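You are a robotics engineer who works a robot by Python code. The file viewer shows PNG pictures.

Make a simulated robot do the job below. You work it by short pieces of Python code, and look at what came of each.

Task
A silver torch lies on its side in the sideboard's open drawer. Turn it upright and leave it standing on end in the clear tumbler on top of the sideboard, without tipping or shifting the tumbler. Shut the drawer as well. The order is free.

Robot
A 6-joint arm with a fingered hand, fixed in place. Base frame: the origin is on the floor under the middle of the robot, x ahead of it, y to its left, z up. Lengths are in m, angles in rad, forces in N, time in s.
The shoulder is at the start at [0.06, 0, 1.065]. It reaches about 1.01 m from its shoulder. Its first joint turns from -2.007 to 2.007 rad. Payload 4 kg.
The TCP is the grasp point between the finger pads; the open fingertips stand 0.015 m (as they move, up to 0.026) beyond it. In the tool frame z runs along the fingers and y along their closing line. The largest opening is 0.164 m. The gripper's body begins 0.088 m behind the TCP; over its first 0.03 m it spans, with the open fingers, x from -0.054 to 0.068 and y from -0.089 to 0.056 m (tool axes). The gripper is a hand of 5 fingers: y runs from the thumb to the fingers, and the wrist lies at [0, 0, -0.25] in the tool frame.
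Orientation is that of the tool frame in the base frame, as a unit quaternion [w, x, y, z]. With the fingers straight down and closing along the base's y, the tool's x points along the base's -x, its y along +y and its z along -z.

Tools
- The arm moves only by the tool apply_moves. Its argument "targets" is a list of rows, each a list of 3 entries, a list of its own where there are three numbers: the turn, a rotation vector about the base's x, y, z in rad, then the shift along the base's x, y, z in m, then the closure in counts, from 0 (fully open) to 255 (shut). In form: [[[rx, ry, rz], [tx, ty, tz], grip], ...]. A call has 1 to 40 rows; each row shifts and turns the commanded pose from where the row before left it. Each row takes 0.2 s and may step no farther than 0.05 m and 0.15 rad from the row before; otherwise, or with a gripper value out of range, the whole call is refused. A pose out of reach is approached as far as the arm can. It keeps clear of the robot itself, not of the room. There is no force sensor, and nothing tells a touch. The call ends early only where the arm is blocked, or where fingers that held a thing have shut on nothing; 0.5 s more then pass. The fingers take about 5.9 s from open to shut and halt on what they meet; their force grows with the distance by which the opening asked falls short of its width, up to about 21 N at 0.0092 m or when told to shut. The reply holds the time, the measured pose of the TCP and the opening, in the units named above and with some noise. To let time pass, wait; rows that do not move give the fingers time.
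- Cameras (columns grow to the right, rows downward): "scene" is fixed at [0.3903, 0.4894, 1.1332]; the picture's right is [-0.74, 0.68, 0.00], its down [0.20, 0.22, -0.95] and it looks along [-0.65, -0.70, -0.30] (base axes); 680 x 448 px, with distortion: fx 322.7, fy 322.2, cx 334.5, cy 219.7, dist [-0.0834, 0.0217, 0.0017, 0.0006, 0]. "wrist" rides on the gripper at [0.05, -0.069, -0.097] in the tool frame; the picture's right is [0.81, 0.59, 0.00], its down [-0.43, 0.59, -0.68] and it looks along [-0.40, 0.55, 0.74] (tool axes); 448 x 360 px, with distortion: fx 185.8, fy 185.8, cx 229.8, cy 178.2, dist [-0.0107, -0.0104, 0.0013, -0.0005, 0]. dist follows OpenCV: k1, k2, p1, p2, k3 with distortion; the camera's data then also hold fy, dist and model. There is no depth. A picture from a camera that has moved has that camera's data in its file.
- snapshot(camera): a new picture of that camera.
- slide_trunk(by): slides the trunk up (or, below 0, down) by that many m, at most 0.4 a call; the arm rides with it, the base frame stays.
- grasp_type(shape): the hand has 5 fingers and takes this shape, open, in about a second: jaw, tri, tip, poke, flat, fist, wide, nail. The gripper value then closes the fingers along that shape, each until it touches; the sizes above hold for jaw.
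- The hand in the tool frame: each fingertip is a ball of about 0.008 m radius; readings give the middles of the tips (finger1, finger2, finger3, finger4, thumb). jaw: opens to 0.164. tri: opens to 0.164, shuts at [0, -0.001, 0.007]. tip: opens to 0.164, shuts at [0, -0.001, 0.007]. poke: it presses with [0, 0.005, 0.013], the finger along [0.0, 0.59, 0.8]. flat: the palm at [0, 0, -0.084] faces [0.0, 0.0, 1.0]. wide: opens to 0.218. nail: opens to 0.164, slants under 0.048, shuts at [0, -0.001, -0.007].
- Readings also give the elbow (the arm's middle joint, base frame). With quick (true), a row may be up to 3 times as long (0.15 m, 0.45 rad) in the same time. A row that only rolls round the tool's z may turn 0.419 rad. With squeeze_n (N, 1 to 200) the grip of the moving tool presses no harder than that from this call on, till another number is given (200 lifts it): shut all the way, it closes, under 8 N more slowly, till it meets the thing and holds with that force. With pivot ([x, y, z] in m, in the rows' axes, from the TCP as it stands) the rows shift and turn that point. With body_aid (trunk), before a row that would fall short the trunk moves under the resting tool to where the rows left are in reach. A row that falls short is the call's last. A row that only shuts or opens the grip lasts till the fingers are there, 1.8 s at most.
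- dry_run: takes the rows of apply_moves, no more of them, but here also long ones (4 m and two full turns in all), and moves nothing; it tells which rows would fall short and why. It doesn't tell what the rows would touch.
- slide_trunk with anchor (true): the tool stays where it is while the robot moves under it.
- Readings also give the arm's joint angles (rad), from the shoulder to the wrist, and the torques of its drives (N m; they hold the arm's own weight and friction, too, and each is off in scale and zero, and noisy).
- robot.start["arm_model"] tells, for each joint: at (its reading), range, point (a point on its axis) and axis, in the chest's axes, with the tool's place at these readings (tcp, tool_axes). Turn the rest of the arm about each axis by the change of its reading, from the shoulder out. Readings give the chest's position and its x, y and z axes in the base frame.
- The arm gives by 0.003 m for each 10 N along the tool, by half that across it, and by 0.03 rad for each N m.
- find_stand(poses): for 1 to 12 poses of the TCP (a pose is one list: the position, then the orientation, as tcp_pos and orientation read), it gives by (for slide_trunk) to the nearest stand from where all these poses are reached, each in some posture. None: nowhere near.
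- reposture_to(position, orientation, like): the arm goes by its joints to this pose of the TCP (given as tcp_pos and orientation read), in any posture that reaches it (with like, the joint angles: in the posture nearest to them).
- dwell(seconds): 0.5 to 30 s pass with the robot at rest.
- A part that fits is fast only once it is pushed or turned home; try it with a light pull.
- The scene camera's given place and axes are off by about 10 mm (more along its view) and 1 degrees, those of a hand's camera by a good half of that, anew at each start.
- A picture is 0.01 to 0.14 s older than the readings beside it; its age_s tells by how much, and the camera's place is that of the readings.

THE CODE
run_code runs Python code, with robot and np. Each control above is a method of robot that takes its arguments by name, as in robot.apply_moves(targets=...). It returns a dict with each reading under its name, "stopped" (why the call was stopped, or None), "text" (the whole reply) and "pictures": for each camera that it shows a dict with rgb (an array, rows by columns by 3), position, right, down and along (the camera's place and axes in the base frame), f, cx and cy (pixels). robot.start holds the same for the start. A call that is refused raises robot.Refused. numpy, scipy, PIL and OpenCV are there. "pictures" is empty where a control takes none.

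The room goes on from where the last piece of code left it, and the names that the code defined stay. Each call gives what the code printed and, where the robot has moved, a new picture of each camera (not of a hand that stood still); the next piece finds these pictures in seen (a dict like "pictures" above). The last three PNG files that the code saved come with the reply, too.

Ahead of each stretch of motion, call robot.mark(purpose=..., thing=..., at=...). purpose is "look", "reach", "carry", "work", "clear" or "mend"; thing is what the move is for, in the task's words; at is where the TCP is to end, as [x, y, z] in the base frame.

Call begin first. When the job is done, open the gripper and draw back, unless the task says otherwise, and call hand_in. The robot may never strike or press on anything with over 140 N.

Request:
begin()

```text
The code runs in /workdir/runs/start0.
t: 0.0
tcp_pos: [-0.0929, -0.5099, 1.1196]
orientation: [0.0, 0.001, 1.0, 0.0]
opening: 0.164
shape: jaw
fingertips: [[0.0849, -0.0286, 0.0065], [0.0525, 0.0728, 0.0069], [-0.0531, 0.0738, 0.0072], [-0.0849, -0.0285, 0.0065], [0.0006, -0.09, 0.0064]]
joint angles: [1.861, 0.255, 0.0, 1.477, 0.0, 1.41, 2.852]
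joint torques: [0.26, -15.98, -0.57, -11.27, -0.22, 0.04, 0.1]
elbow: [0.0259, -0.1199, 1.3959]
trunk travel left (down, up): [-0.593, 0.397]
chest position: [-0.0005, 0.0003, 1.0656]
chest axes: [[1.0, 0.0, 0.0008], [0.0, 1.0, 0.0008], [-0.0008, -0.0008, 1.0]]
at 0 s; pictures: scene, wrist
```

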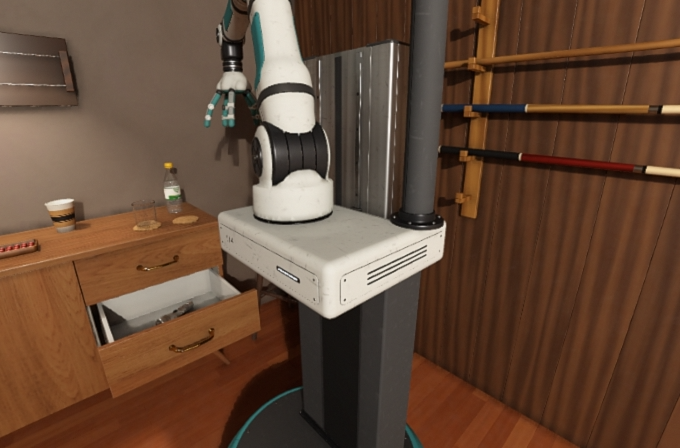

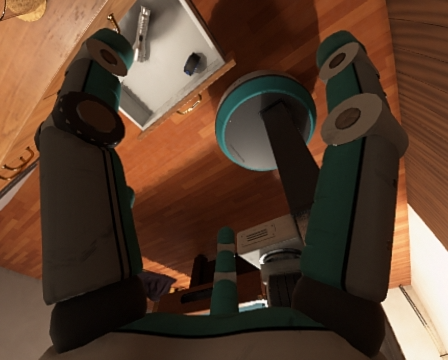

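```python
from PIL import Image
import cv2, json
s=robot.start
print(s.keys())
for k,v in s.items():
    if k not in('pictures',): print(k, v)
for c,p in s['pictures'].items():
    print(c,{k:v for k,v in p.items() if k!='rgb'})
def crop(p,box,sc,name):
    im=Image.fromarray(p['rgb']).crop(box); im=im.resize((int(im.width*sc),int(im.height*sc)),Image.BICUBIC); im.save(name)
crop(s['pictures']['scene'],(0,140,300,420),4,'a.png')
crop(s['pictures']['wrist'],(0,0,260,200),4.5,'b.png')
```

```text
dict_keys(['stopped', 'text', 't', 'tcp_pos', 'orientation', 'opening', 'shape', 'fingertips', 'joint angles', 'joint torques', 'elbow', 'trunk travel left (down, up)', 'chest position', 'chest axes', 'pictures', 'arm_model'])
stopped None
text t: 0.0
tcp_pos: [-0.0929, -0.5099, 1.1196]
orientation: [0.0, 0.001, 1.0, 0.0]
opening: 0.164
shape: jaw
fingertips: [[0.0849, -0.0286, 0.0065], [0.0525, 0.0728, 0.0069], [-0.0531, 0.0738, 0.0072], [-0.0849, -0.0285, 0.0065], [0.0006, -0.09, 0.0064]]
joint angles: [1.861, 0.255, 0.0, 1.477, 0.0, 1.41, 2.852]
joint torques: [0.26, -15.98, -0.57, -11.27, -0.22, 0.04, 0.1]
elbow: [0.0259, -0.1199, 1.3959]
trunk travel left (down, up): [-0.593, 0.397]
chest position: [-0.0005, 0.0003, 1.0656]
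chest axes: [[1.0, 0.0, 0.0008], [0.0, 1.0, 0.0008], [-0.0008, -0.0008, 1.0]]
t 0.0
tcp_pos [-0.0929, -0.5099, 1.1196]
orientation [0.0, 0.001, 1.0, 0.0]
opening 0.164
shape jaw
fingertips [[0.0849, -0.0286, 0.0065], [0.0525, 0.0728, 0.0069], [-0.0531, 0.0738, 0.0072], [-0.0849, -0.0285, 0.0065], [0.0006, -0.09, 0.0064]]
joint angles [1.861, 0.255, 0.0, 1.477, 0.0, 1.41, 2.852]
joint torques [0.26, -15.98, -0.57, -11.27, -0.22, 0.04, 0.1]
elbow [0.0259, -0.1199, 1.3959]
trunk travel left (down, up) [-0.593, 0.397]
chest position [-0.0005, 0.0003, 1.0656]
chest axes [[1.0, 0.0, 0.0008], [0.0, 1.0, 0.0008], [-0.0008, -0.0008, 1.0]]
arm_model {'at': [1.86122, 0.25464, 0.0, 1.47637, 0.0, 1.40988, 2.85117], 'range': [[-1.95477, 1.95477], [-0.31416, 2.70526], [0.0, 0.0], [0.03491, 2.56563], [-2.86234, 2.86234], [-1.41372, 1.41372], [-3.00197, 3.00197]], 'point': [[0.0608, 0.0008, -0.0997], [0.0609, 0.0009, 0.0003], [0.0533, -0.0246, 0.1027], [0.0249, -0.1201, 0.332], [-0.0134, -0.2484, 0.3499], [-0.0911, -0.5085, 0.3063], [-0.0912, -0.5086, 0.2363]], 'axis': [[-0.0008, -0.0008, -1.0], [0.9581, -0.2863, -0.0006], [0.0, 0.0, 0.0], [0.9581, -0.2863, -0.0006], [-0.2828, -0.946, -0.1586], [0.9581, -0.2863, -0.0006], [-0.001, -0.0013, -1.0]], 'slides': [False, False, False, False, False, False, False], 'tcp': [-0.0914, -0.5088, 0.0563], 'tool_axes': [[-1.0, 0.0, 0.001], [0.0, 1.0, -0.0013], [-0.001, -0.0013, -1.0]]}
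scene {'position': array([0.3903, 0.4894, 1.1332]), 'right': array([-0.7363,  0.6766,  0.    ]), 'down': array([ 0.2039,  0.2219, -0.9535]), 'along': array([-0.6452, -0.7021, -0.3014]), 'f': 322.7, 'cx': 334.5, 'cy': 219.7, 'fy': 322.2, 'dist': array([-0.0834,  0.0217,  0.0017,  0.0006,  0.    ]), 'model': 'radial', 'age_s': 0.139}
wrist {'position': array([-0.1433, -0.5806,  1.2159]), 'right': array([-8.089e-01,  5.879e-01, -5.000e-04]), 'down': array([0.4319, 0.595 , 0.6779]), 'along': array([ 0.3988,  0.5482, -0.7352]), 'f': 185.8, 'cx': 229.8, 'cy': 178.2, 'fy': 185.8, 'dist': array([-0.0107, -0.0104,  0.0013, -0.0005,  0.    ]), 'model': 'radial', 'age_s': 0.124}
at 0 s; pictures: a.png, b.png
```

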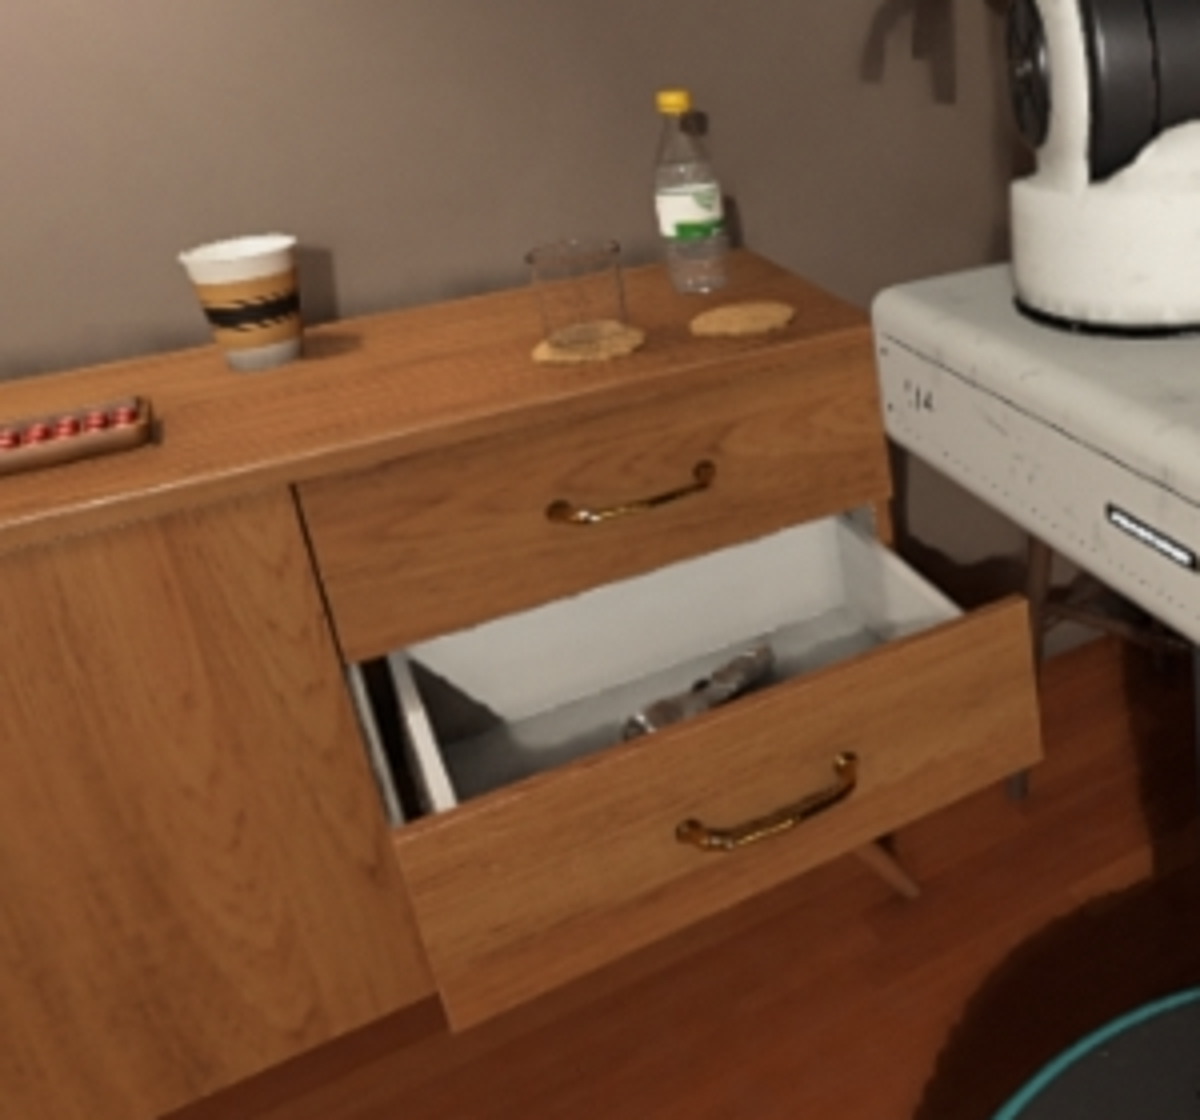

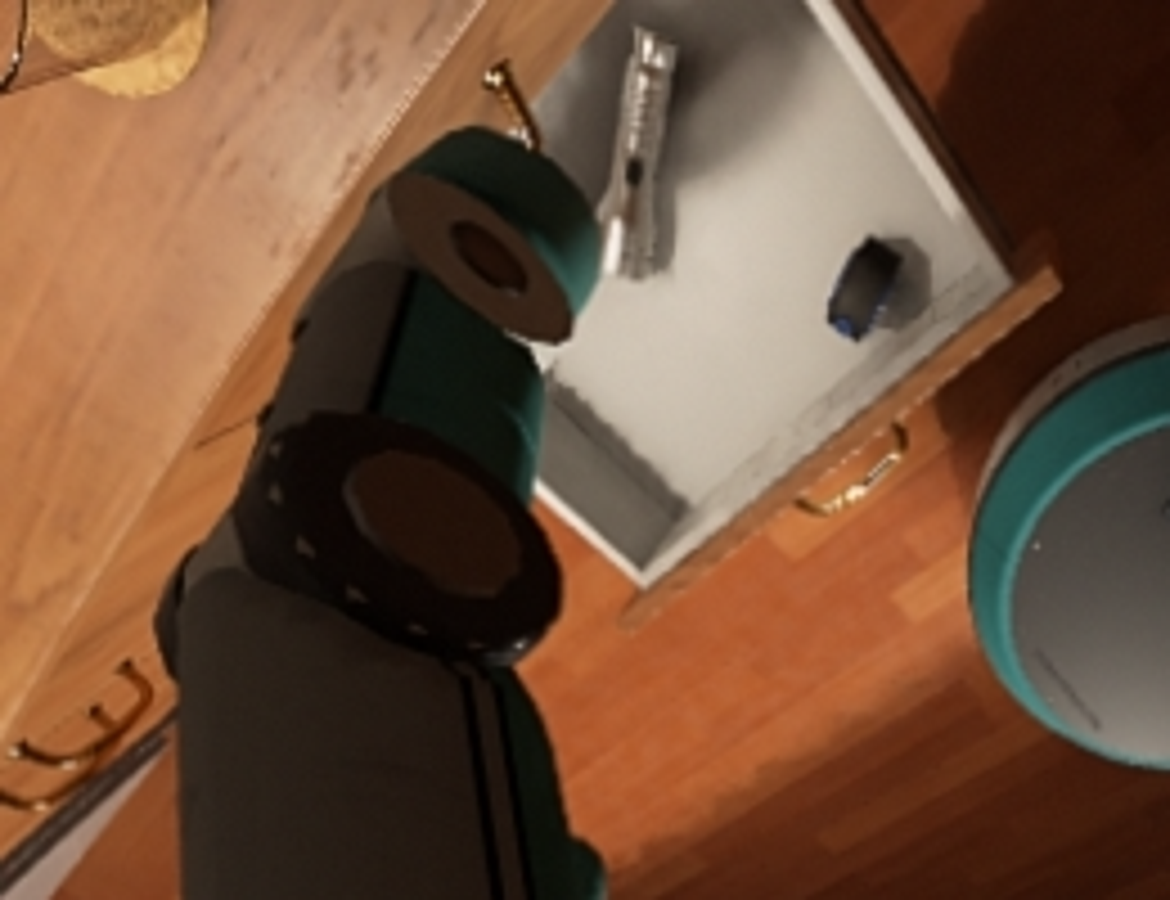

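```python
from scipy.spatial.transform import Rotation as Rot
np.set_printoptions(precision=4,suppress=True)
def K(p): return np.array([[p['f'],0,p['cx']],[0,p.get('fy',p['f']),p['cy']],[0,0,1.]])
def ray(p,u,v):
    x,y=cv2.undistortPointsIter(np.array([[[u,v]]],float),K(p),np.array(p['dist'],float),None,None,(3,100,1e-9))[0,0]
    d=x*np.array(p['right'])+y*np.array(p['down'])+np.array(p['along'])
    return np.array(p['position']),d/np.linalg.norm(d)
def proj(p,X):
    X=np.atleast_2d(X)-np.array(p['position']); R=np.array([p['right'],p['down'],p['along']])
    c=X@R.T
    return cv2.projectPoints(c,np.zeros(3),np.zeros(3),K(p),np.array(p['dist'],float))[0][:,0]
def tri(obs):
    A=np.zeros((3,3));b=np.zeros(3);rs=[ray(*o) for o in obs]
    for o,d in rs:
        M=np.eye(3)-np.outer(d,d);A+=M;b+=M@o
    X=np.linalg.solve(A,b)
    return X,[round(float(np.linalg.norm(np.cross(X-o,d))),4) for o,d in rs]
def onz(p,u,v,z):
    o,d=ray(p,u,v); return o+d*(z-o[2])/d[2]
def avg(cam,n=6):
    ps=[robot.snapshot(camera=cam)['pictures'][cam] for i in range(n)]
    p=dict(ps[-1]); p['rgb']=np.mean([q['rgb'].astype(float) for q in ps],0).round().astype(np.uint8)
    for k in('position','right','down','along'): p[k]=np.mean([q[k] for q in ps],0)
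    return p
S0=avg('scene');W0=avg('wrist')
sa=lambda x,y:(S0,x/4-.5,140+y/4-.5)
wb=lambda x,y:(W0,x/4.5-.5,y/4.5-.5)
print('front corner -x',tri([sa(1025,598),wb(1058,282)]))
print('front corner +x',tri([sa(397,838),wb(627,630)]))
print('handle -x',tri([sa(845,765),wb(897,425)]))
print('handle +x',tri([sa(688,832),wb(803,502)]))
print('upper handle -x',tri([sa(704,472),wb(495,76)]))
print('torch tail',tri([sa(768,657),wb(657,38)]))
print('torch head',tri([sa(632,732),wb(635,272)]))
print('torch button',tri([sa(701,686),wb(633,172)]))
print('coaster',tri([sa(588,343),wb(130,20)]))
crop(S0,(120,185,210,245),12,'a.png')
crop(S0,(140,285,230,345),12,'b.png')
crop(W0,(110,0,220,90),10,'c.png')
print(robot.snapshot(camera='scene')['t'])
```

```text
front corner -x (array([-0.0897, -0.4674,  0.5433]), [0.0084, 0.0084])
front corner +x (array([ 0.3998, -0.4752,  0.5356]), [0.0037, 0.0037])
handle -x (array([ 0.0946, -0.4497,  0.4637]), [0.0053, 0.0053])
handle +x (array([ 0.2176, -0.4511,  0.4594]), [0.0004, 0.0004])
upper handle -x (array([ 0.0908, -0.7434,  0.6321]), [0.0045, 0.0045])
torch tail (array([ 0.0634, -0.7434,  0.4169]), [0.0078, 0.0078])
torch head (array([ 0.2037, -0.6634,  0.431 ]), [0.0036, 0.0036])
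torch button (array([ 0.1386, -0.7015,  0.4352]), [0.0056, 0.0056])
coaster (array([ 0.1511, -0.8285,  0.7539]), [0.0, 0.0])
Traceback (most recent call last):
  File "code2", line 41, in <module>
    print(robot.snapshot(camera='scene')['t'])
          ~~~~~~~~~~~~~~~~~~~~~~~~~~~~~~^^^^^
KeyError: 't'
at 0 s; pictures: a.png, b.png, c.png
```

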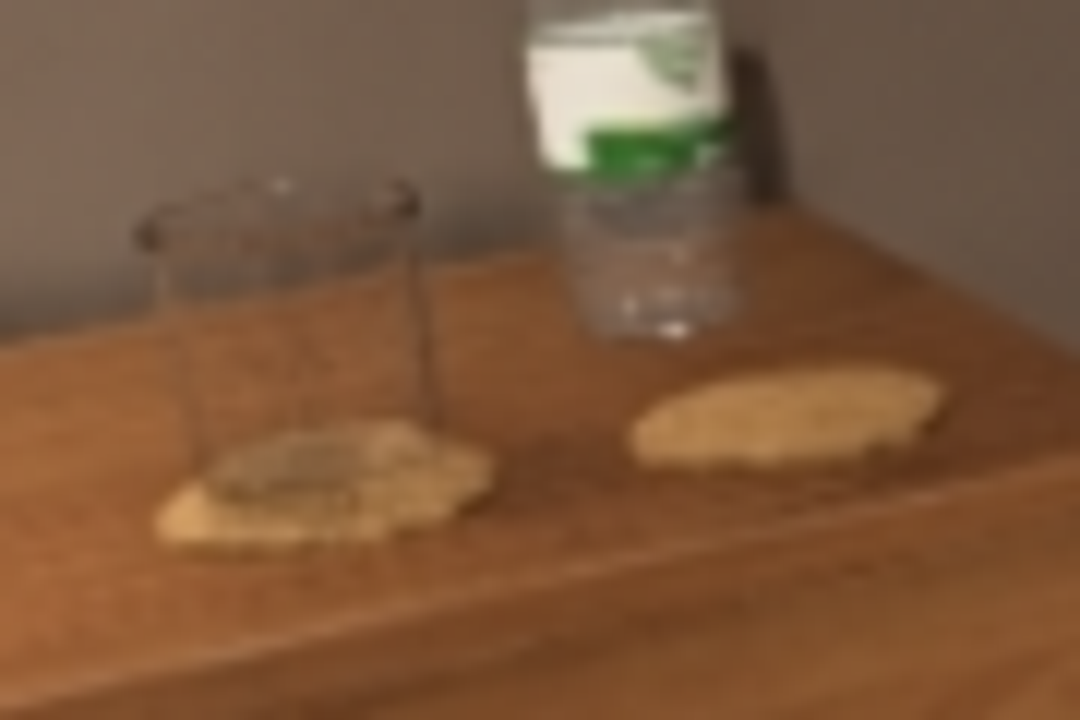

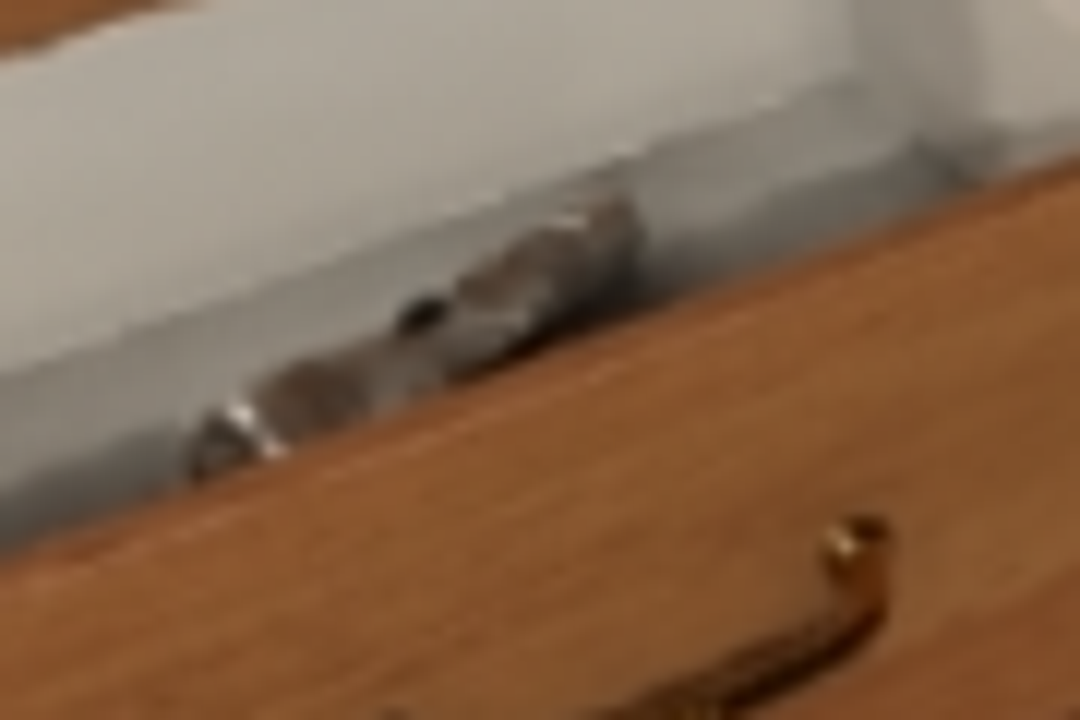

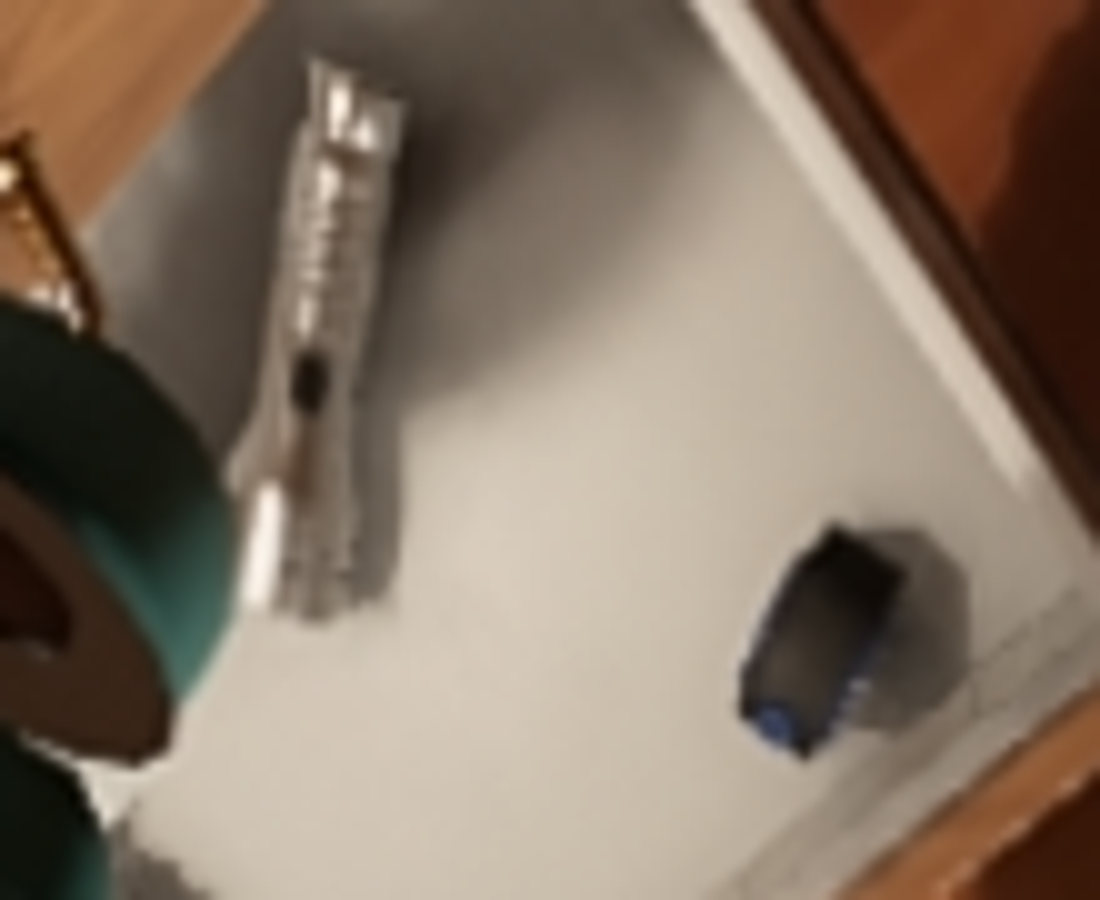

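```python
def q2R(q): return Rot.from_quat([q[1],q[2],q[3],q[0]])
def R2q(R):
    x,y,z,w=R.as_quat(); return [float(w),float(x),float(y),float(z)]
def Ryz(y,z):
    z=np.array(z,float);z/=np.linalg.norm(z);y=np.array(y,float);y-=z*(y@z);y/=np.linalg.norm(y)
    return Rot.from_matrix(np.c_[np.cross(y,z),y,z])
Rg=Rot.from_rotvec([-np.radians(10),0,0])*Ryz([-.87,-.49,0],[0,0,-1])
print(Rg.as_matrix())
Rp=Ryz([0,0,-1],[-.3,-.95,0])
Rp2=Ryz([0,0,-1],[.45,-.89,0])
Rd=Ryz([-1,0,0],[0,-.7,-.7])
P=lambda p,R:[float(a) for a in p]+R2q(R)
print(robot.find_stand(poses=[P([.185,-.675,.42],Rg)])['text'])
print(robot.find_stand(poses=[P([.185,-.675,.42],Rg),P([.15,-.83,.9],Rp),P([.15,-.83,1.02],Rp),P([.16,-.75,.5],Rd),P([.16,-.42,.5],Rd)])['text'])
crop(S0,(190,10,280,140),8,'a.png')
for z in(.74,.75,.76):
    print(z,[onz(*wb(*a),z) for a in[(480,5),(330,215),(10,720)]],[onz(*sa(*a),z) for a in[(0,527),(400,432),(865,322)]])
```

```text
[[ 0.4907 -0.8713  0.    ]
 [-0.8581 -0.4833 -0.1736]
 [ 0.1513  0.0852 -0.9848]]
by: -0.4
by: -0.2
0.74 [array([ 0.0347, -0.7333,  0.74  ]), array([ 0.1622, -0.735 ,  0.74  ]), array([ 0.677 , -0.7406,  0.74  ])] [array([ 0.5716, -0.7166,  0.74  ]), array([ 0.3221, -0.729 ,  0.74  ]), array([-0.0925, -0.7523,  0.74  ])]
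0.75 [array([ 0.031 , -0.7301,  0.75  ]), array([ 0.1557, -0.7318,  0.75  ]), array([ 0.6597, -0.7372,  0.75  ])] [array([ 0.567, -0.686,  0.75 ]), array([ 0.3238, -0.698 ,  0.75  ]), array([-0.0802, -0.7207,  0.75  ])]
0.76 [array([ 0.0273, -0.7269,  0.76  ]), array([ 0.1493, -0.7285,  0.76  ]), array([ 0.6425, -0.7339,  0.76  ])] [array([ 0.5624, -0.6553,  0.76  ]), array([ 0.3255, -0.667 ,  0.76  ]), array([-0.0679, -0.6891,  0.76  ])]
at 0 s; pictures: scene, wrist, a.png
```

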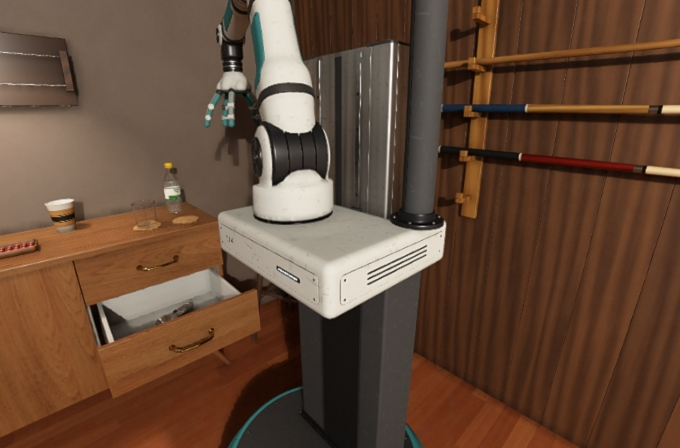

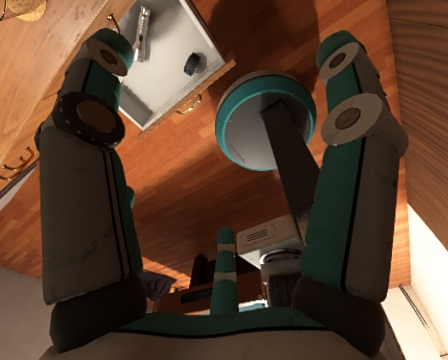

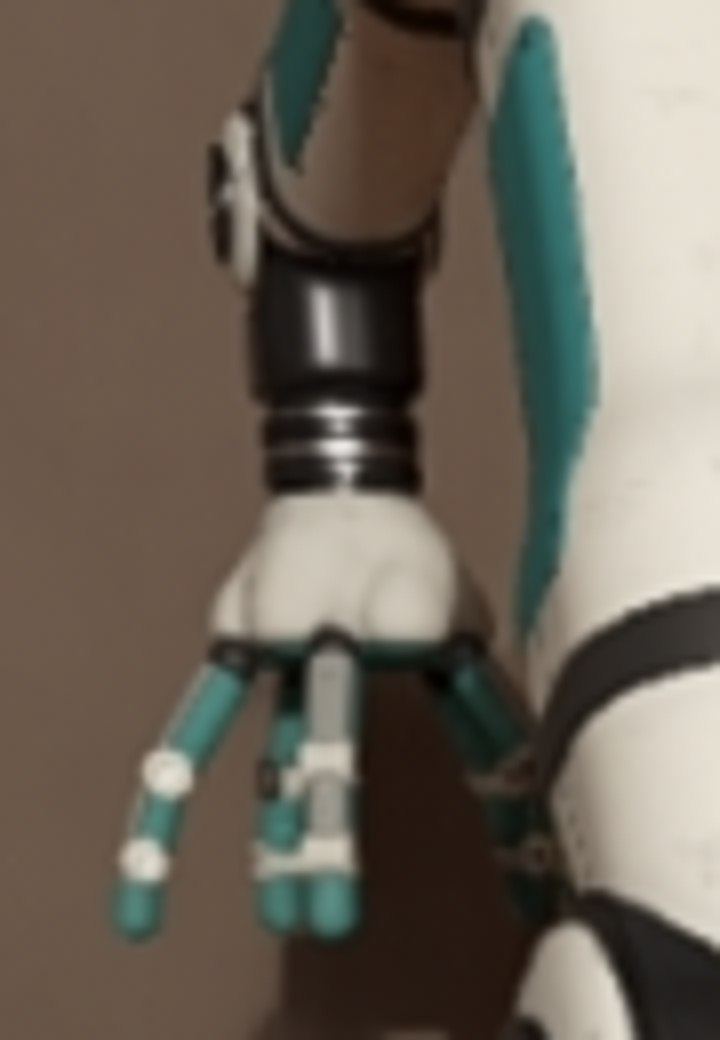

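```python
from scipy.optimize import least_squares
AM=s['arm_model']
def fk(q,cz):
    T=np.eye(4);pts=[]
    for i in range(7):
        a=np.array(AM['axis'][i]);p=np.array(AM['point'][i])
        pts.append(T[:3,:3]@p+T[:3,3]+[0,0,cz])
        R=Rot.from_rotvec(a*(q[i]-AM['at'][i])).as_matrix()
        M=np.eye(4);M[:3,:3]=R;M[:3,3]=p-R@p;T=T@M
    return T[:3,:3]@AM['tcp']+T[:3,3]+[0,0,cz],Rot.from_matrix(T[:3,:3]@np.array(AM['tool_axes']).T),pts
def ik(p,R,cz,q0):
    def f(q):
        a,b,_=fk(q,cz);return np.r_[a-p,.3*(b*R.inv()).as_rotvec(),1e-4*(q-q0)]
    r=least_squares(f,np.array(q0,float));return r.x,round(float(np.linalg.norm(r.fun[:6])),4)
q0=np.array([1.4,.8,0,1.2,0,1.,1.2])
for cz in(.9,.865,.8,.75,.7,.665):
    print(cz,'grasp',ik([.185,-.675,.42],Rg,cz,q0),'hover',ik([.19,-.6,.75],Rg,cz,q0))
    for R,g in((Rp,[1.3,.8,0,2,0.3,-1.,2.8]),(Rp2,[1.6,.8,0,2,0,-1.,3])):
        print('    place',ik([.15,-.83,.89],R,cz,np.array(g)),ik([.15,-.83,1.0],R,cz,np.array(g)))
```

```text
0.9 grasp (array([ 1.3767,  1.3275,  0.    ,  1.1057, -0.0635,  0.5385,  1.3038]), 0.0) hover (array([ 1.3434,  0.5322,  0.    ,  1.6176, -0.0521,  0.8228,  1.3175]), 0.0)
    place (array([ 1.3001,  0.7972, -0.    ,  1.4692,  0.7935, -0.871 ,  2.5631]), 0.0) (array([ 1.3003,  0.6396, -0.    ,  1.4332,  0.9347, -0.7446,  2.3594]), 0.0)
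    place (array([ 1.6098,  0.7814, -0.    ,  1.4986, -0.7064, -0.8454,  3.6577]), 0.0) (array([ 1.6099,  0.6217,  0.    ,  1.4629, -0.8469, -0.7056,  3.8535]), 0.0)
0.865 grasp (array([ 1.3767,  1.2432,  0.    ,  1.1712, -0.0615,  0.5573,  1.3014]), 0.0) hover (array([ 1.3435,  0.4889,  0.    ,  1.5896, -0.049 ,  0.8939,  1.3127]), 0.0)
    place (array([ 1.3002,  0.7414,  0.    ,  1.4673,  0.8301, -0.8312,  2.5075]), 0.0) (array([ 1.3004,  0.6014, -0.    ,  1.4028,  0.9984, -0.7056,  2.2743]), 0.0)
    place (array([ 1.6098,  0.7249, -0.    ,  1.4967, -0.7423, -0.8017,  3.7105]), 0.0) (array([ 1.61  ,  0.5828, -0.    ,  1.4328, -0.9123, -0.6616,  3.9378]), 0.0)
0.8 grasp (array([ 1.3768,  1.1004, -0.    ,  1.2599, -0.0567,  0.6111,  1.2955]), 0.0) hover (array([ 1.3436,  0.4259, -0.    ,  1.514 , -0.0444,  1.0324,  1.3047]), 0.0)
    place (array([ 1.3003,  0.6516,  0.    ,  1.4401,  0.9184, -0.756 ,  2.3817]), 0.0) (array([ 1.3005,  0.5482, -0.    ,  1.3203,  1.1483, -0.6405,  2.083 ]), 0.0)
    place (array([ 1.6099,  0.634 ,  0.    ,  1.4698, -0.8304, -0.7183,  3.8317]), 0.0) (array([ 1.6101,  0.5282, -0.    ,  1.3514, -1.0709, -0.5869,  4.1328]), 0.0)
0.75 grasp (array([ 1.3769,  1.0016, -0.    ,  1.3029, -0.0525,  0.6669,  1.2903]), 0.0) hover (array([ 1.3437,  0.3942, -0.    ,  1.4338, -0.0419,  1.1443,  1.2992]), 0.0)
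    place (array([ 1.3004,  0.5965,  0.    ,  1.3976,  1.0084, -0.7001,  2.2612]), 0.0) (array([ 1.3005,  0.525 , -0.    ,  1.2314,  1.2958, -0.602 ,  1.9018]), 0.0)
    place (array([ 1.61  ,  0.5778, -0.    ,  1.4277, -0.9226, -0.6554,  3.9509]), 0.0) (array([ 1.6101,  0.5036, -0.    ,  1.264 , -1.233 , -0.5412,  4.3245]), 0.0)
0.7 grasp (array([ 1.377 ,  0.9121,  0.    ,  1.3259, -0.0485,  0.7333,  1.285 ]), 0.0) hover (array([ 1.3437,  0.3786,  0.    ,  1.332 , -0.04  ,  1.2615,  1.2939]), 0.0)
    place (array([ 1.3004,  0.5548,  0.    ,  1.3353,  1.1223, -0.6496,  2.1155]), 0.0) (array([ 1.3006,  0.52  , -0.    ,  1.1156,  1.4731, -0.5794,  1.6885]), 0.0)
    place (array([ 1.6101,  0.535 ,  0.    ,  1.3662, -1.0429, -0.5975,  4.0991]), 0.0) (array([ 1.6102,  0.4969, -0.    ,  1.1508, -1.434 , -0.5129,  4.5567]), 0.0)
0.665 grasp (array([ 1.377 ,  0.8554, -0.    ,  1.3303, -0.0459,  0.7855,  1.2814]), 0.0) hover (array([ 1.3438,  0.3786,  0.    ,  1.2458, -0.0391,  1.3476,  1.2903]), 0.0)
    place (array([ 1.3005,  0.5345, -0.    ,  1.2789,  1.2183, -0.6196,  1.9963]), 0.0) (array([ 1.3007,  0.5301,  0.    ,  1.0138,  1.6139, -0.5768,  1.5205]), 0.0)
    place (array([ 1.6101,  0.5139,  0.    ,  1.3106, -1.1472, -0.5623,  4.2237]), 0.0) (array([ 1.6102,  0.5051,  0.    ,  1.052 , -1.5958, -0.5079,  4.7419]), 0.0)
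at 0 s; pictures: none, as the robot has not moved
```

```python
R0=q2R(s['orientation']);p0=np.array(s['tcp_pos'])
w=s['pictures']['wrist']
camT={k:R0.inv().apply(np.array(w[k])) for k in('right','down','along')};camT['position']=R0.inv().apply(np.array(w['position'])-p0)
print(camT)
def vcam(p,R):
    c=dict(W0);c.update({k:R.apply(camT[k]) for k in('right','down','along')});c['position']=p+R.apply(camT['position']);return c
def slerp(Ra,Rb,t): return Rot.from_rotvec((Rb*Ra.inv()).as_rotvec()*t)*Ra
pe=np.array([.19,-.62,.92])
pts=np.array([[.15,-.83,.745],[.15,-.83,.83],[.063,-.743,.42],[.204,-.663,.42]])
for t in np.linspace(0,1,11):
    print(round(t,1),proj(vcam(p0+(pe-p0)*t,slerp(R0,Rg,t)),pts).round().tolist())
cur={'p':p0.copy(),'R':R0,'g':0.}
def rows_from(poses):
    rows=[];p,R=cur['p'],cur['R']
    for (a,B,g) in poses:
        rows.append([(B*R.inv()).as_rotvec().tolist(),(a-p).tolist(),float(g)]);p,R=a,B
    return rows
def line(p,R=None,g=None,n=10,frm=None):
    a,A,ga=frm or (cur['p'],cur['R'],cur['g'])
    p=np.array(p,float);R=A if R is None else R;g=ga if g is None else g
    out=[]
    for i in range(1,n+1):
        u=i/n;t=u*u*(3-2*u)
        out.append((a+(p-a)*t,slerp(A,R,t),ga+(g-ga)*u))
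    return out
def go(poses,**k):
    global last
    r=robot.apply_moves(targets=rows_from(poses),**k);last=r
    cur.update(p=poses[-1][0].copy(),R=poses[-1][1],g=poses[-1][2])
    print(r['text']);print('stopped',r['stopped'],'err',np.array(r['tcp_pos'])-cur['p'],(q2R(r['orientation'])*cur['R'].inv()).as_rotvec())
    return r
```

```text
{'right': array([0.8101, 0.5863, 0.0005]), 'down': array([-0.4307,  0.5959, -0.6779]), 'along': array([-0.3977,  0.549 ,  0.7352]), 'position': array([ 0.0503, -0.0708, -0.0963])}
0.0 [[31.0, 3.0], [-1.0, 9.0], [148.0, 7.0], [141.0, 60.0]]
0.1 [[41.0, -42.0], [33.0, -17.0], [158.0, -11.0], [139.0, 42.0]]
0.2 [[80.0, -62.0], [169.0, 96.0], [174.0, -23.0], [142.0, 24.0]]
0.3 [[137.0, -46.0], [389.0, 528.0], [194.0, -28.0], [149.0, 10.0]]
0.4 [[183.0, -38.0], [411.0, 972.0], [215.0, -24.0], [161.0, 1.0]]
0.5 [[224.0, -78.0], [231.0, 635.0], [233.0, -11.0], [174.0, -3.0]]
0.6 [[279.0, -107.0], [252.0, 80.0], [248.0, 8.0], [188.0, -1.0]]
0.7 [[328.0, -80.0], [357.0, -77.0], [256.0, 31.0], [200.0, 7.0]]
0.8 [[353.0, -19.0], [404.0, -27.0], [258.0, 54.0], [209.0, 20.0]]
0.9 [[354.0, 44.0], [404.0, 53.0], [254.0, 77.0], [213.0, 34.0]]
1.0 [[342.0, 99.0], [382.0, 121.0], [245.0, 97.0], [213.0, 48.0]]
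at 0 s; pictures: none, as the robot has not moved
```

```python
Rv=Ryz([-.87,-.49,0],[0,0,-1])
for pe in([.19,-.66,.95],[.2,-.67,.92],[.2,-.67,.97],[.21,-.68,.92]):
    print(pe,proj(vcam(np.array(pe),Rv),pts).round().tolist())
path=line([.21,-.675,.92],Rv,0,n=22)
print(robot.dry_run(targets=rows_from(path))['text'])
```

```text
[0.19, -0.66, 0.95] [[339.0, 100.0], [368.0, 125.0], [260.0, 93.0], [231.0, 44.0]]
[0.2, -0.67, 0.92] [[339.0, 115.0], [370.0, 145.0], [258.0, 100.0], [227.0, 51.0]]
[0.2, -0.67, 0.97] [[326.0, 102.0], [350.0, 125.0], [256.0, 95.0], [228.0, 48.0]]
[0.21, -0.68, 0.92] [[330.0, 121.0], [358.0, 153.0], [255.0, 104.0], [224.0, 56.0]]
every row is in reach
fingertips at the last pose, as now bent (base frame): [[0.277, -0.735, 0.914], [0.173, -0.757, 0.914], [0.121, -0.665, 0.914], [0.193, -0.587, 0.914], [0.289, -0.63, 0.914]]
at 0 s; pictures: scene, wrist
```

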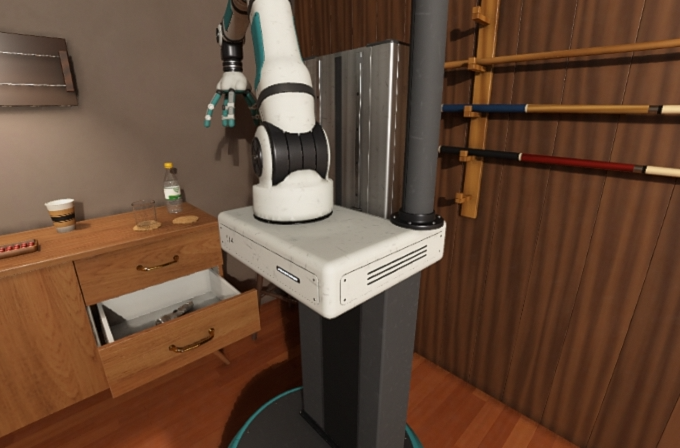

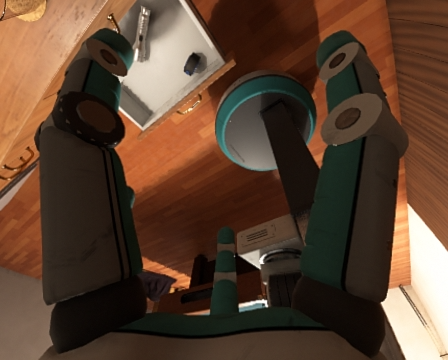

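```python
robot.mark(purpose='reach',thing='silver torch',at=[.185,-.675,.425])
R1=slerp(R0,Rv,.85);p1=np.array([.17,-.625,.97])
print(proj(vcam(p1,R1),pts).round().tolist())
r=go(line(p1,R1,110,n=20))
W1=avg('wrist');S1=avg('scene',3);r1=r
crop(W1,(0,0,448,360),2.8,'a.png')
```

```text
[[370.0, 33.0], [414.0, 42.0], [279.0, 68.0], [238.0, 29.0]]
t: 5.1
tcp_pos: [0.172, -0.625, 0.9714]
orientation: [-0.002, 0.776, -0.631, -0.001]
opening: 0.0931
shape: jaw
fingertips: [[0.0519, -0.0169, 0.0063], [0.0327, 0.0436, 0.0072], [-0.032, 0.0434, 0.0063], [-0.0523, -0.0157, 0.0072], [-0.0006, -0.0551, 0.0071]]
joint angles: [1.396, 0.639, 0.0, 1.285, 0.002, 1.222, 1.541]
joint torques: [-0.14, -22.08, -0.74, -10.71, -0.23, 0.11, 0.12]
elbow: [0.1018, -0.2398, 1.3257]
joints allow a turn about the tool's z of: [1.396, -4.538]
trunk travel left (down, up): [-0.593, 0.397]
chest position: [-0.0015, -0.0026, 1.0656]
chest axes: [[1.0, 0.0, -0.0001], [0.0, 1.0, 0.0015], [0.0001, -0.0015, 1.0]]
stopped None err [0.002  0.     0.0014] [ 0.0044 -0.001   0.0053]
at 5 s; pictures: scene, wrist, a.png
```

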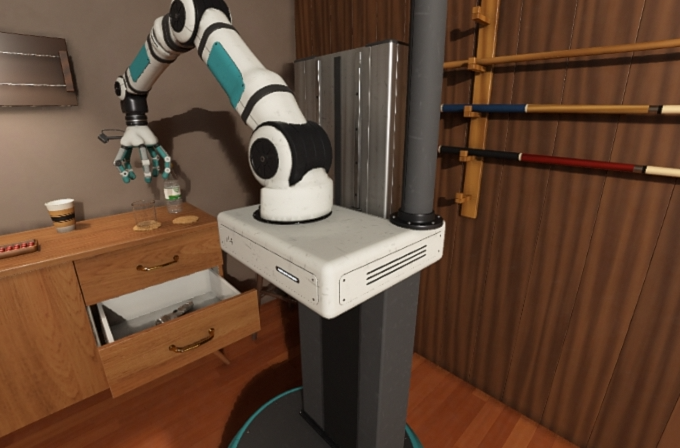

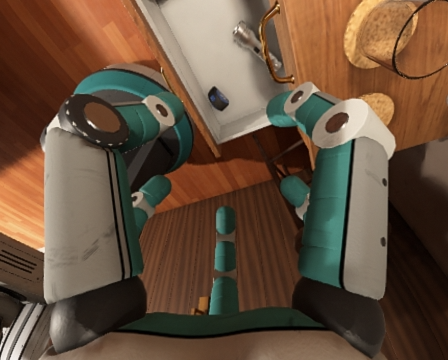

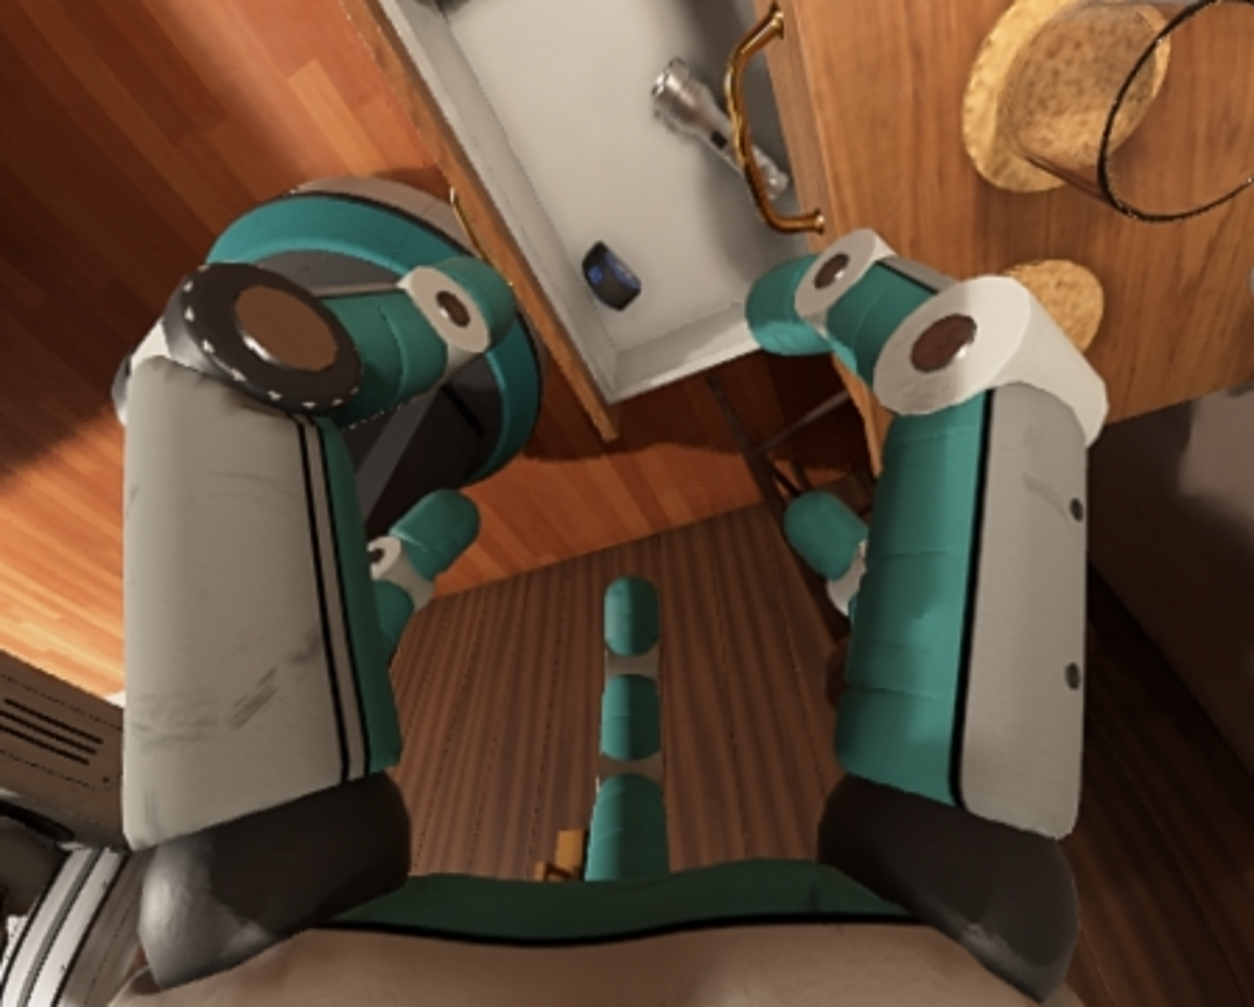

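```python
from PIL import ImageDraw
def view(p,box,sc,name,curves=(),dots=(),grid=10):
    im=Image.fromarray(p['rgb']).crop(box); im=im.resize((int(im.width*sc),int(im.height*sc)),Image.BICUBIC)
    d=ImageDraw.Draw(im)
    T=lambda uv:((uv[0]+.5-box[0])*sc,(uv[1]+.5-box[1])*sc)
    for c in curves:
        d.line([T(a) for a in proj(p,c)],fill=(255,0,255),width=1)
    for X in dots:
        x,y=T(proj(p,X)[0]);d.ellipse([x-3,y-3,x+3,y+3],fill=(255,0,0))
    im.save(name)
    return lambda x,y:(p,box[0]+x/sc-.5,box[1]+y/sc-.5)
def circ(c,r,n=(0,0,1)):
    n=np.array(n,float);n/=np.linalg.norm(n);a=np.cross(n,[1,0,0.01]);a/=np.linalg.norm(a);b=np.cross(n,a)
    t=np.linspace(0,2*np.pi,49)[:,None];return np.array(c)+r*(np.cos(t)*a+np.sin(t)*b)
def tips(rad): 
    a=np.radians([-18,54,126,198,270]);return np.c_[rad*np.cos(a),rad*np.sin(a),np.full(5,.007)]
Rm=q2R(r1['orientation'])
print({k:Rm.inv().apply(W1[k]) for k in('right','down','along')},Rm.inv().apply(W1['position']-r1['tcp_pos']))
ct=dict(W1);al=np.array([-.3977,.5475,.7362]);rt=np.array([.809,.5878,0]);ct.update(position=np.array([.05,-.069,-.097]),along=al,right=rt,down=np.cross(al,rt))
view(ct,(110,70,340,260),5,'a.png',curves=[circ(t,.008,t-ct['position']) for t in tips(.0547)])
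v1b=view(W1,(328,0,448,100),9,'b.png')
v1c=view(W1,(195,0,315,165),7,'c.png')
```

```text
{'right': array([ 0.8085,  0.5886, -0.0005]), 'down': array([-0.4329,  0.594 , -0.678 ]), 'along': array([-0.3989,  0.5483,  0.735 ])} [ 0.0507 -0.0693 -0.0961]
at 5 s; pictures: a.png, b.png, c.png
```

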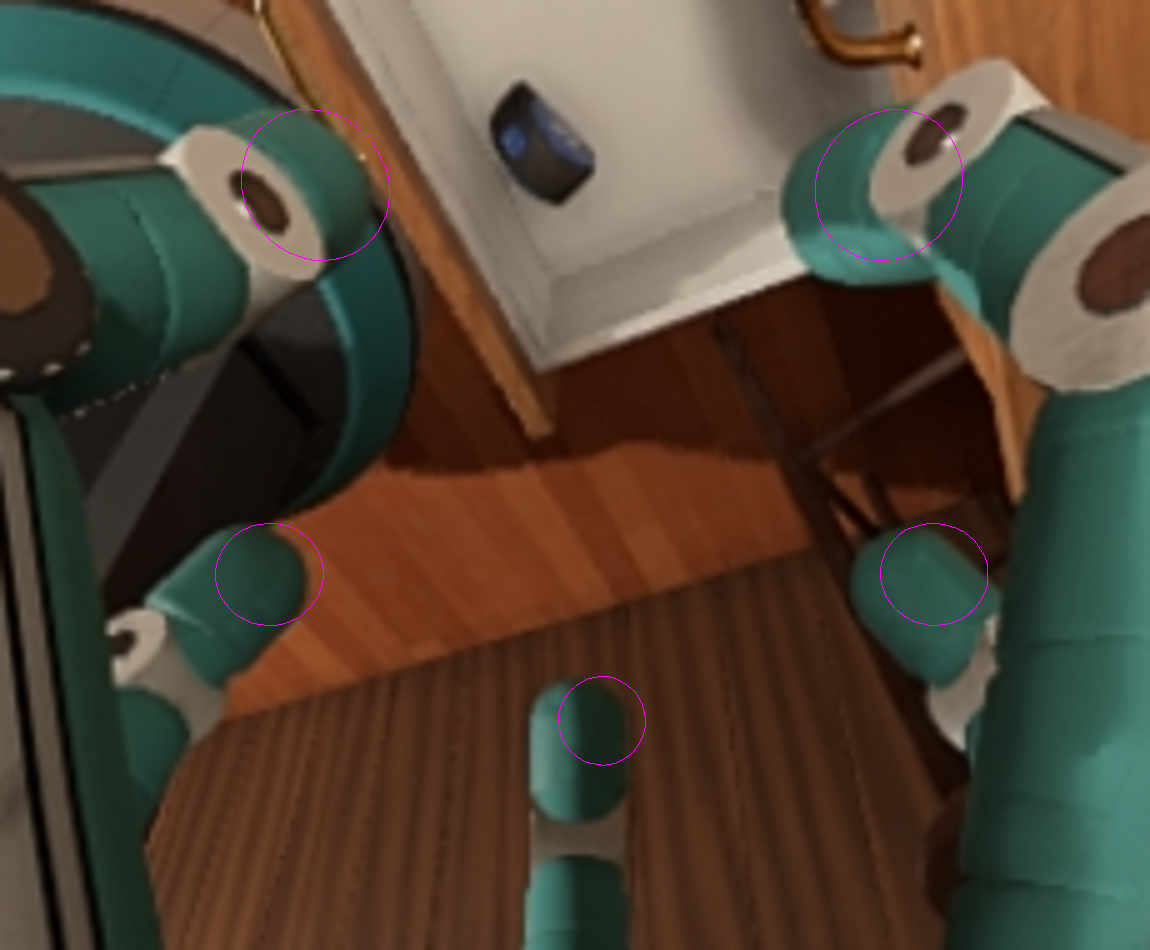

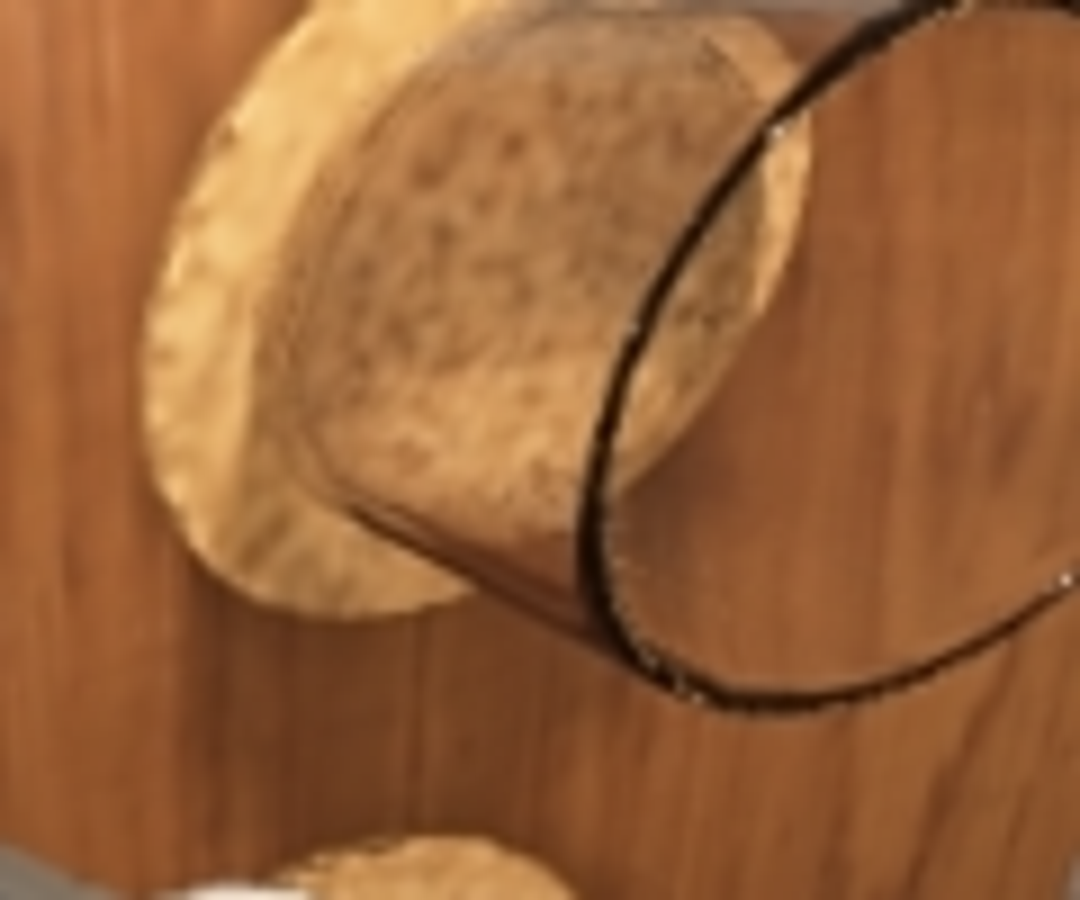

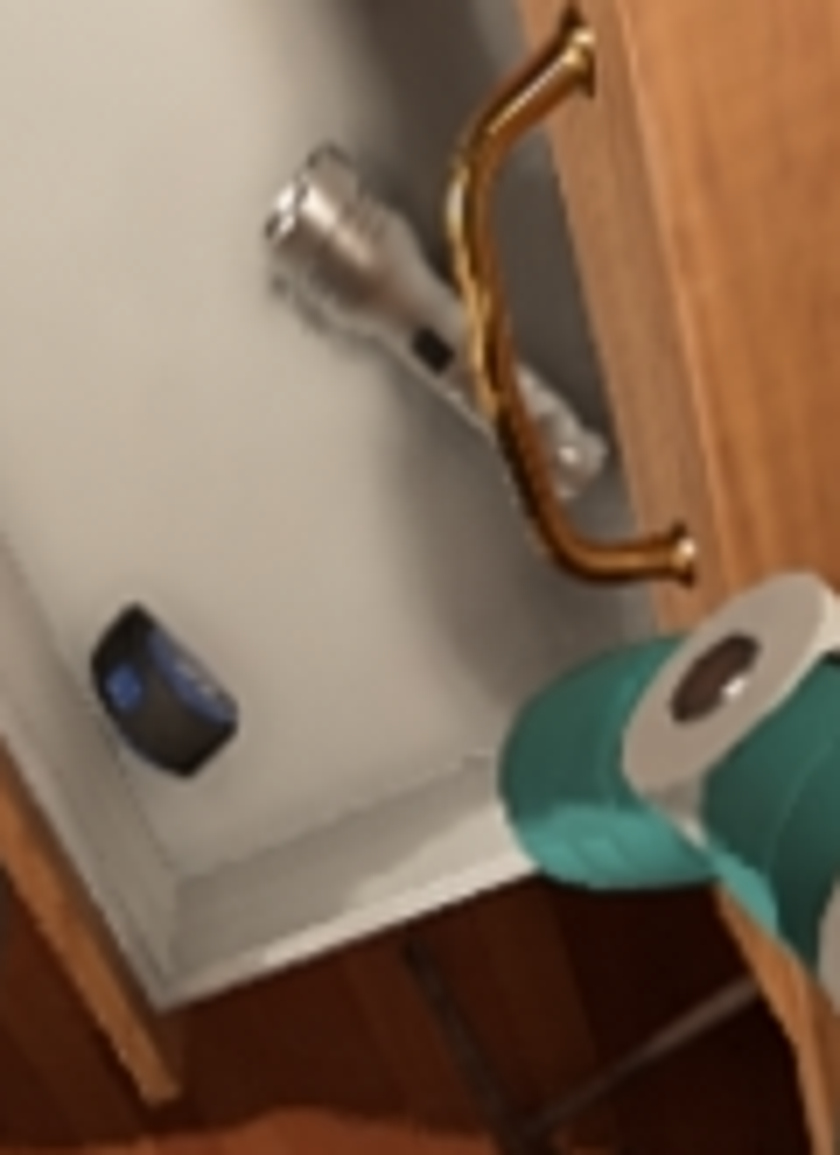

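```python
vs1=view(S1,(90,110,200,245),8,'a.png')
vs2=view(S0,(60,235,270,405),6,'b.png')
v0a=view(W0,(0,0,130,40),9,'c.png')
```

```text
at 5 s; pictures: a.png, b.png, c.png
```

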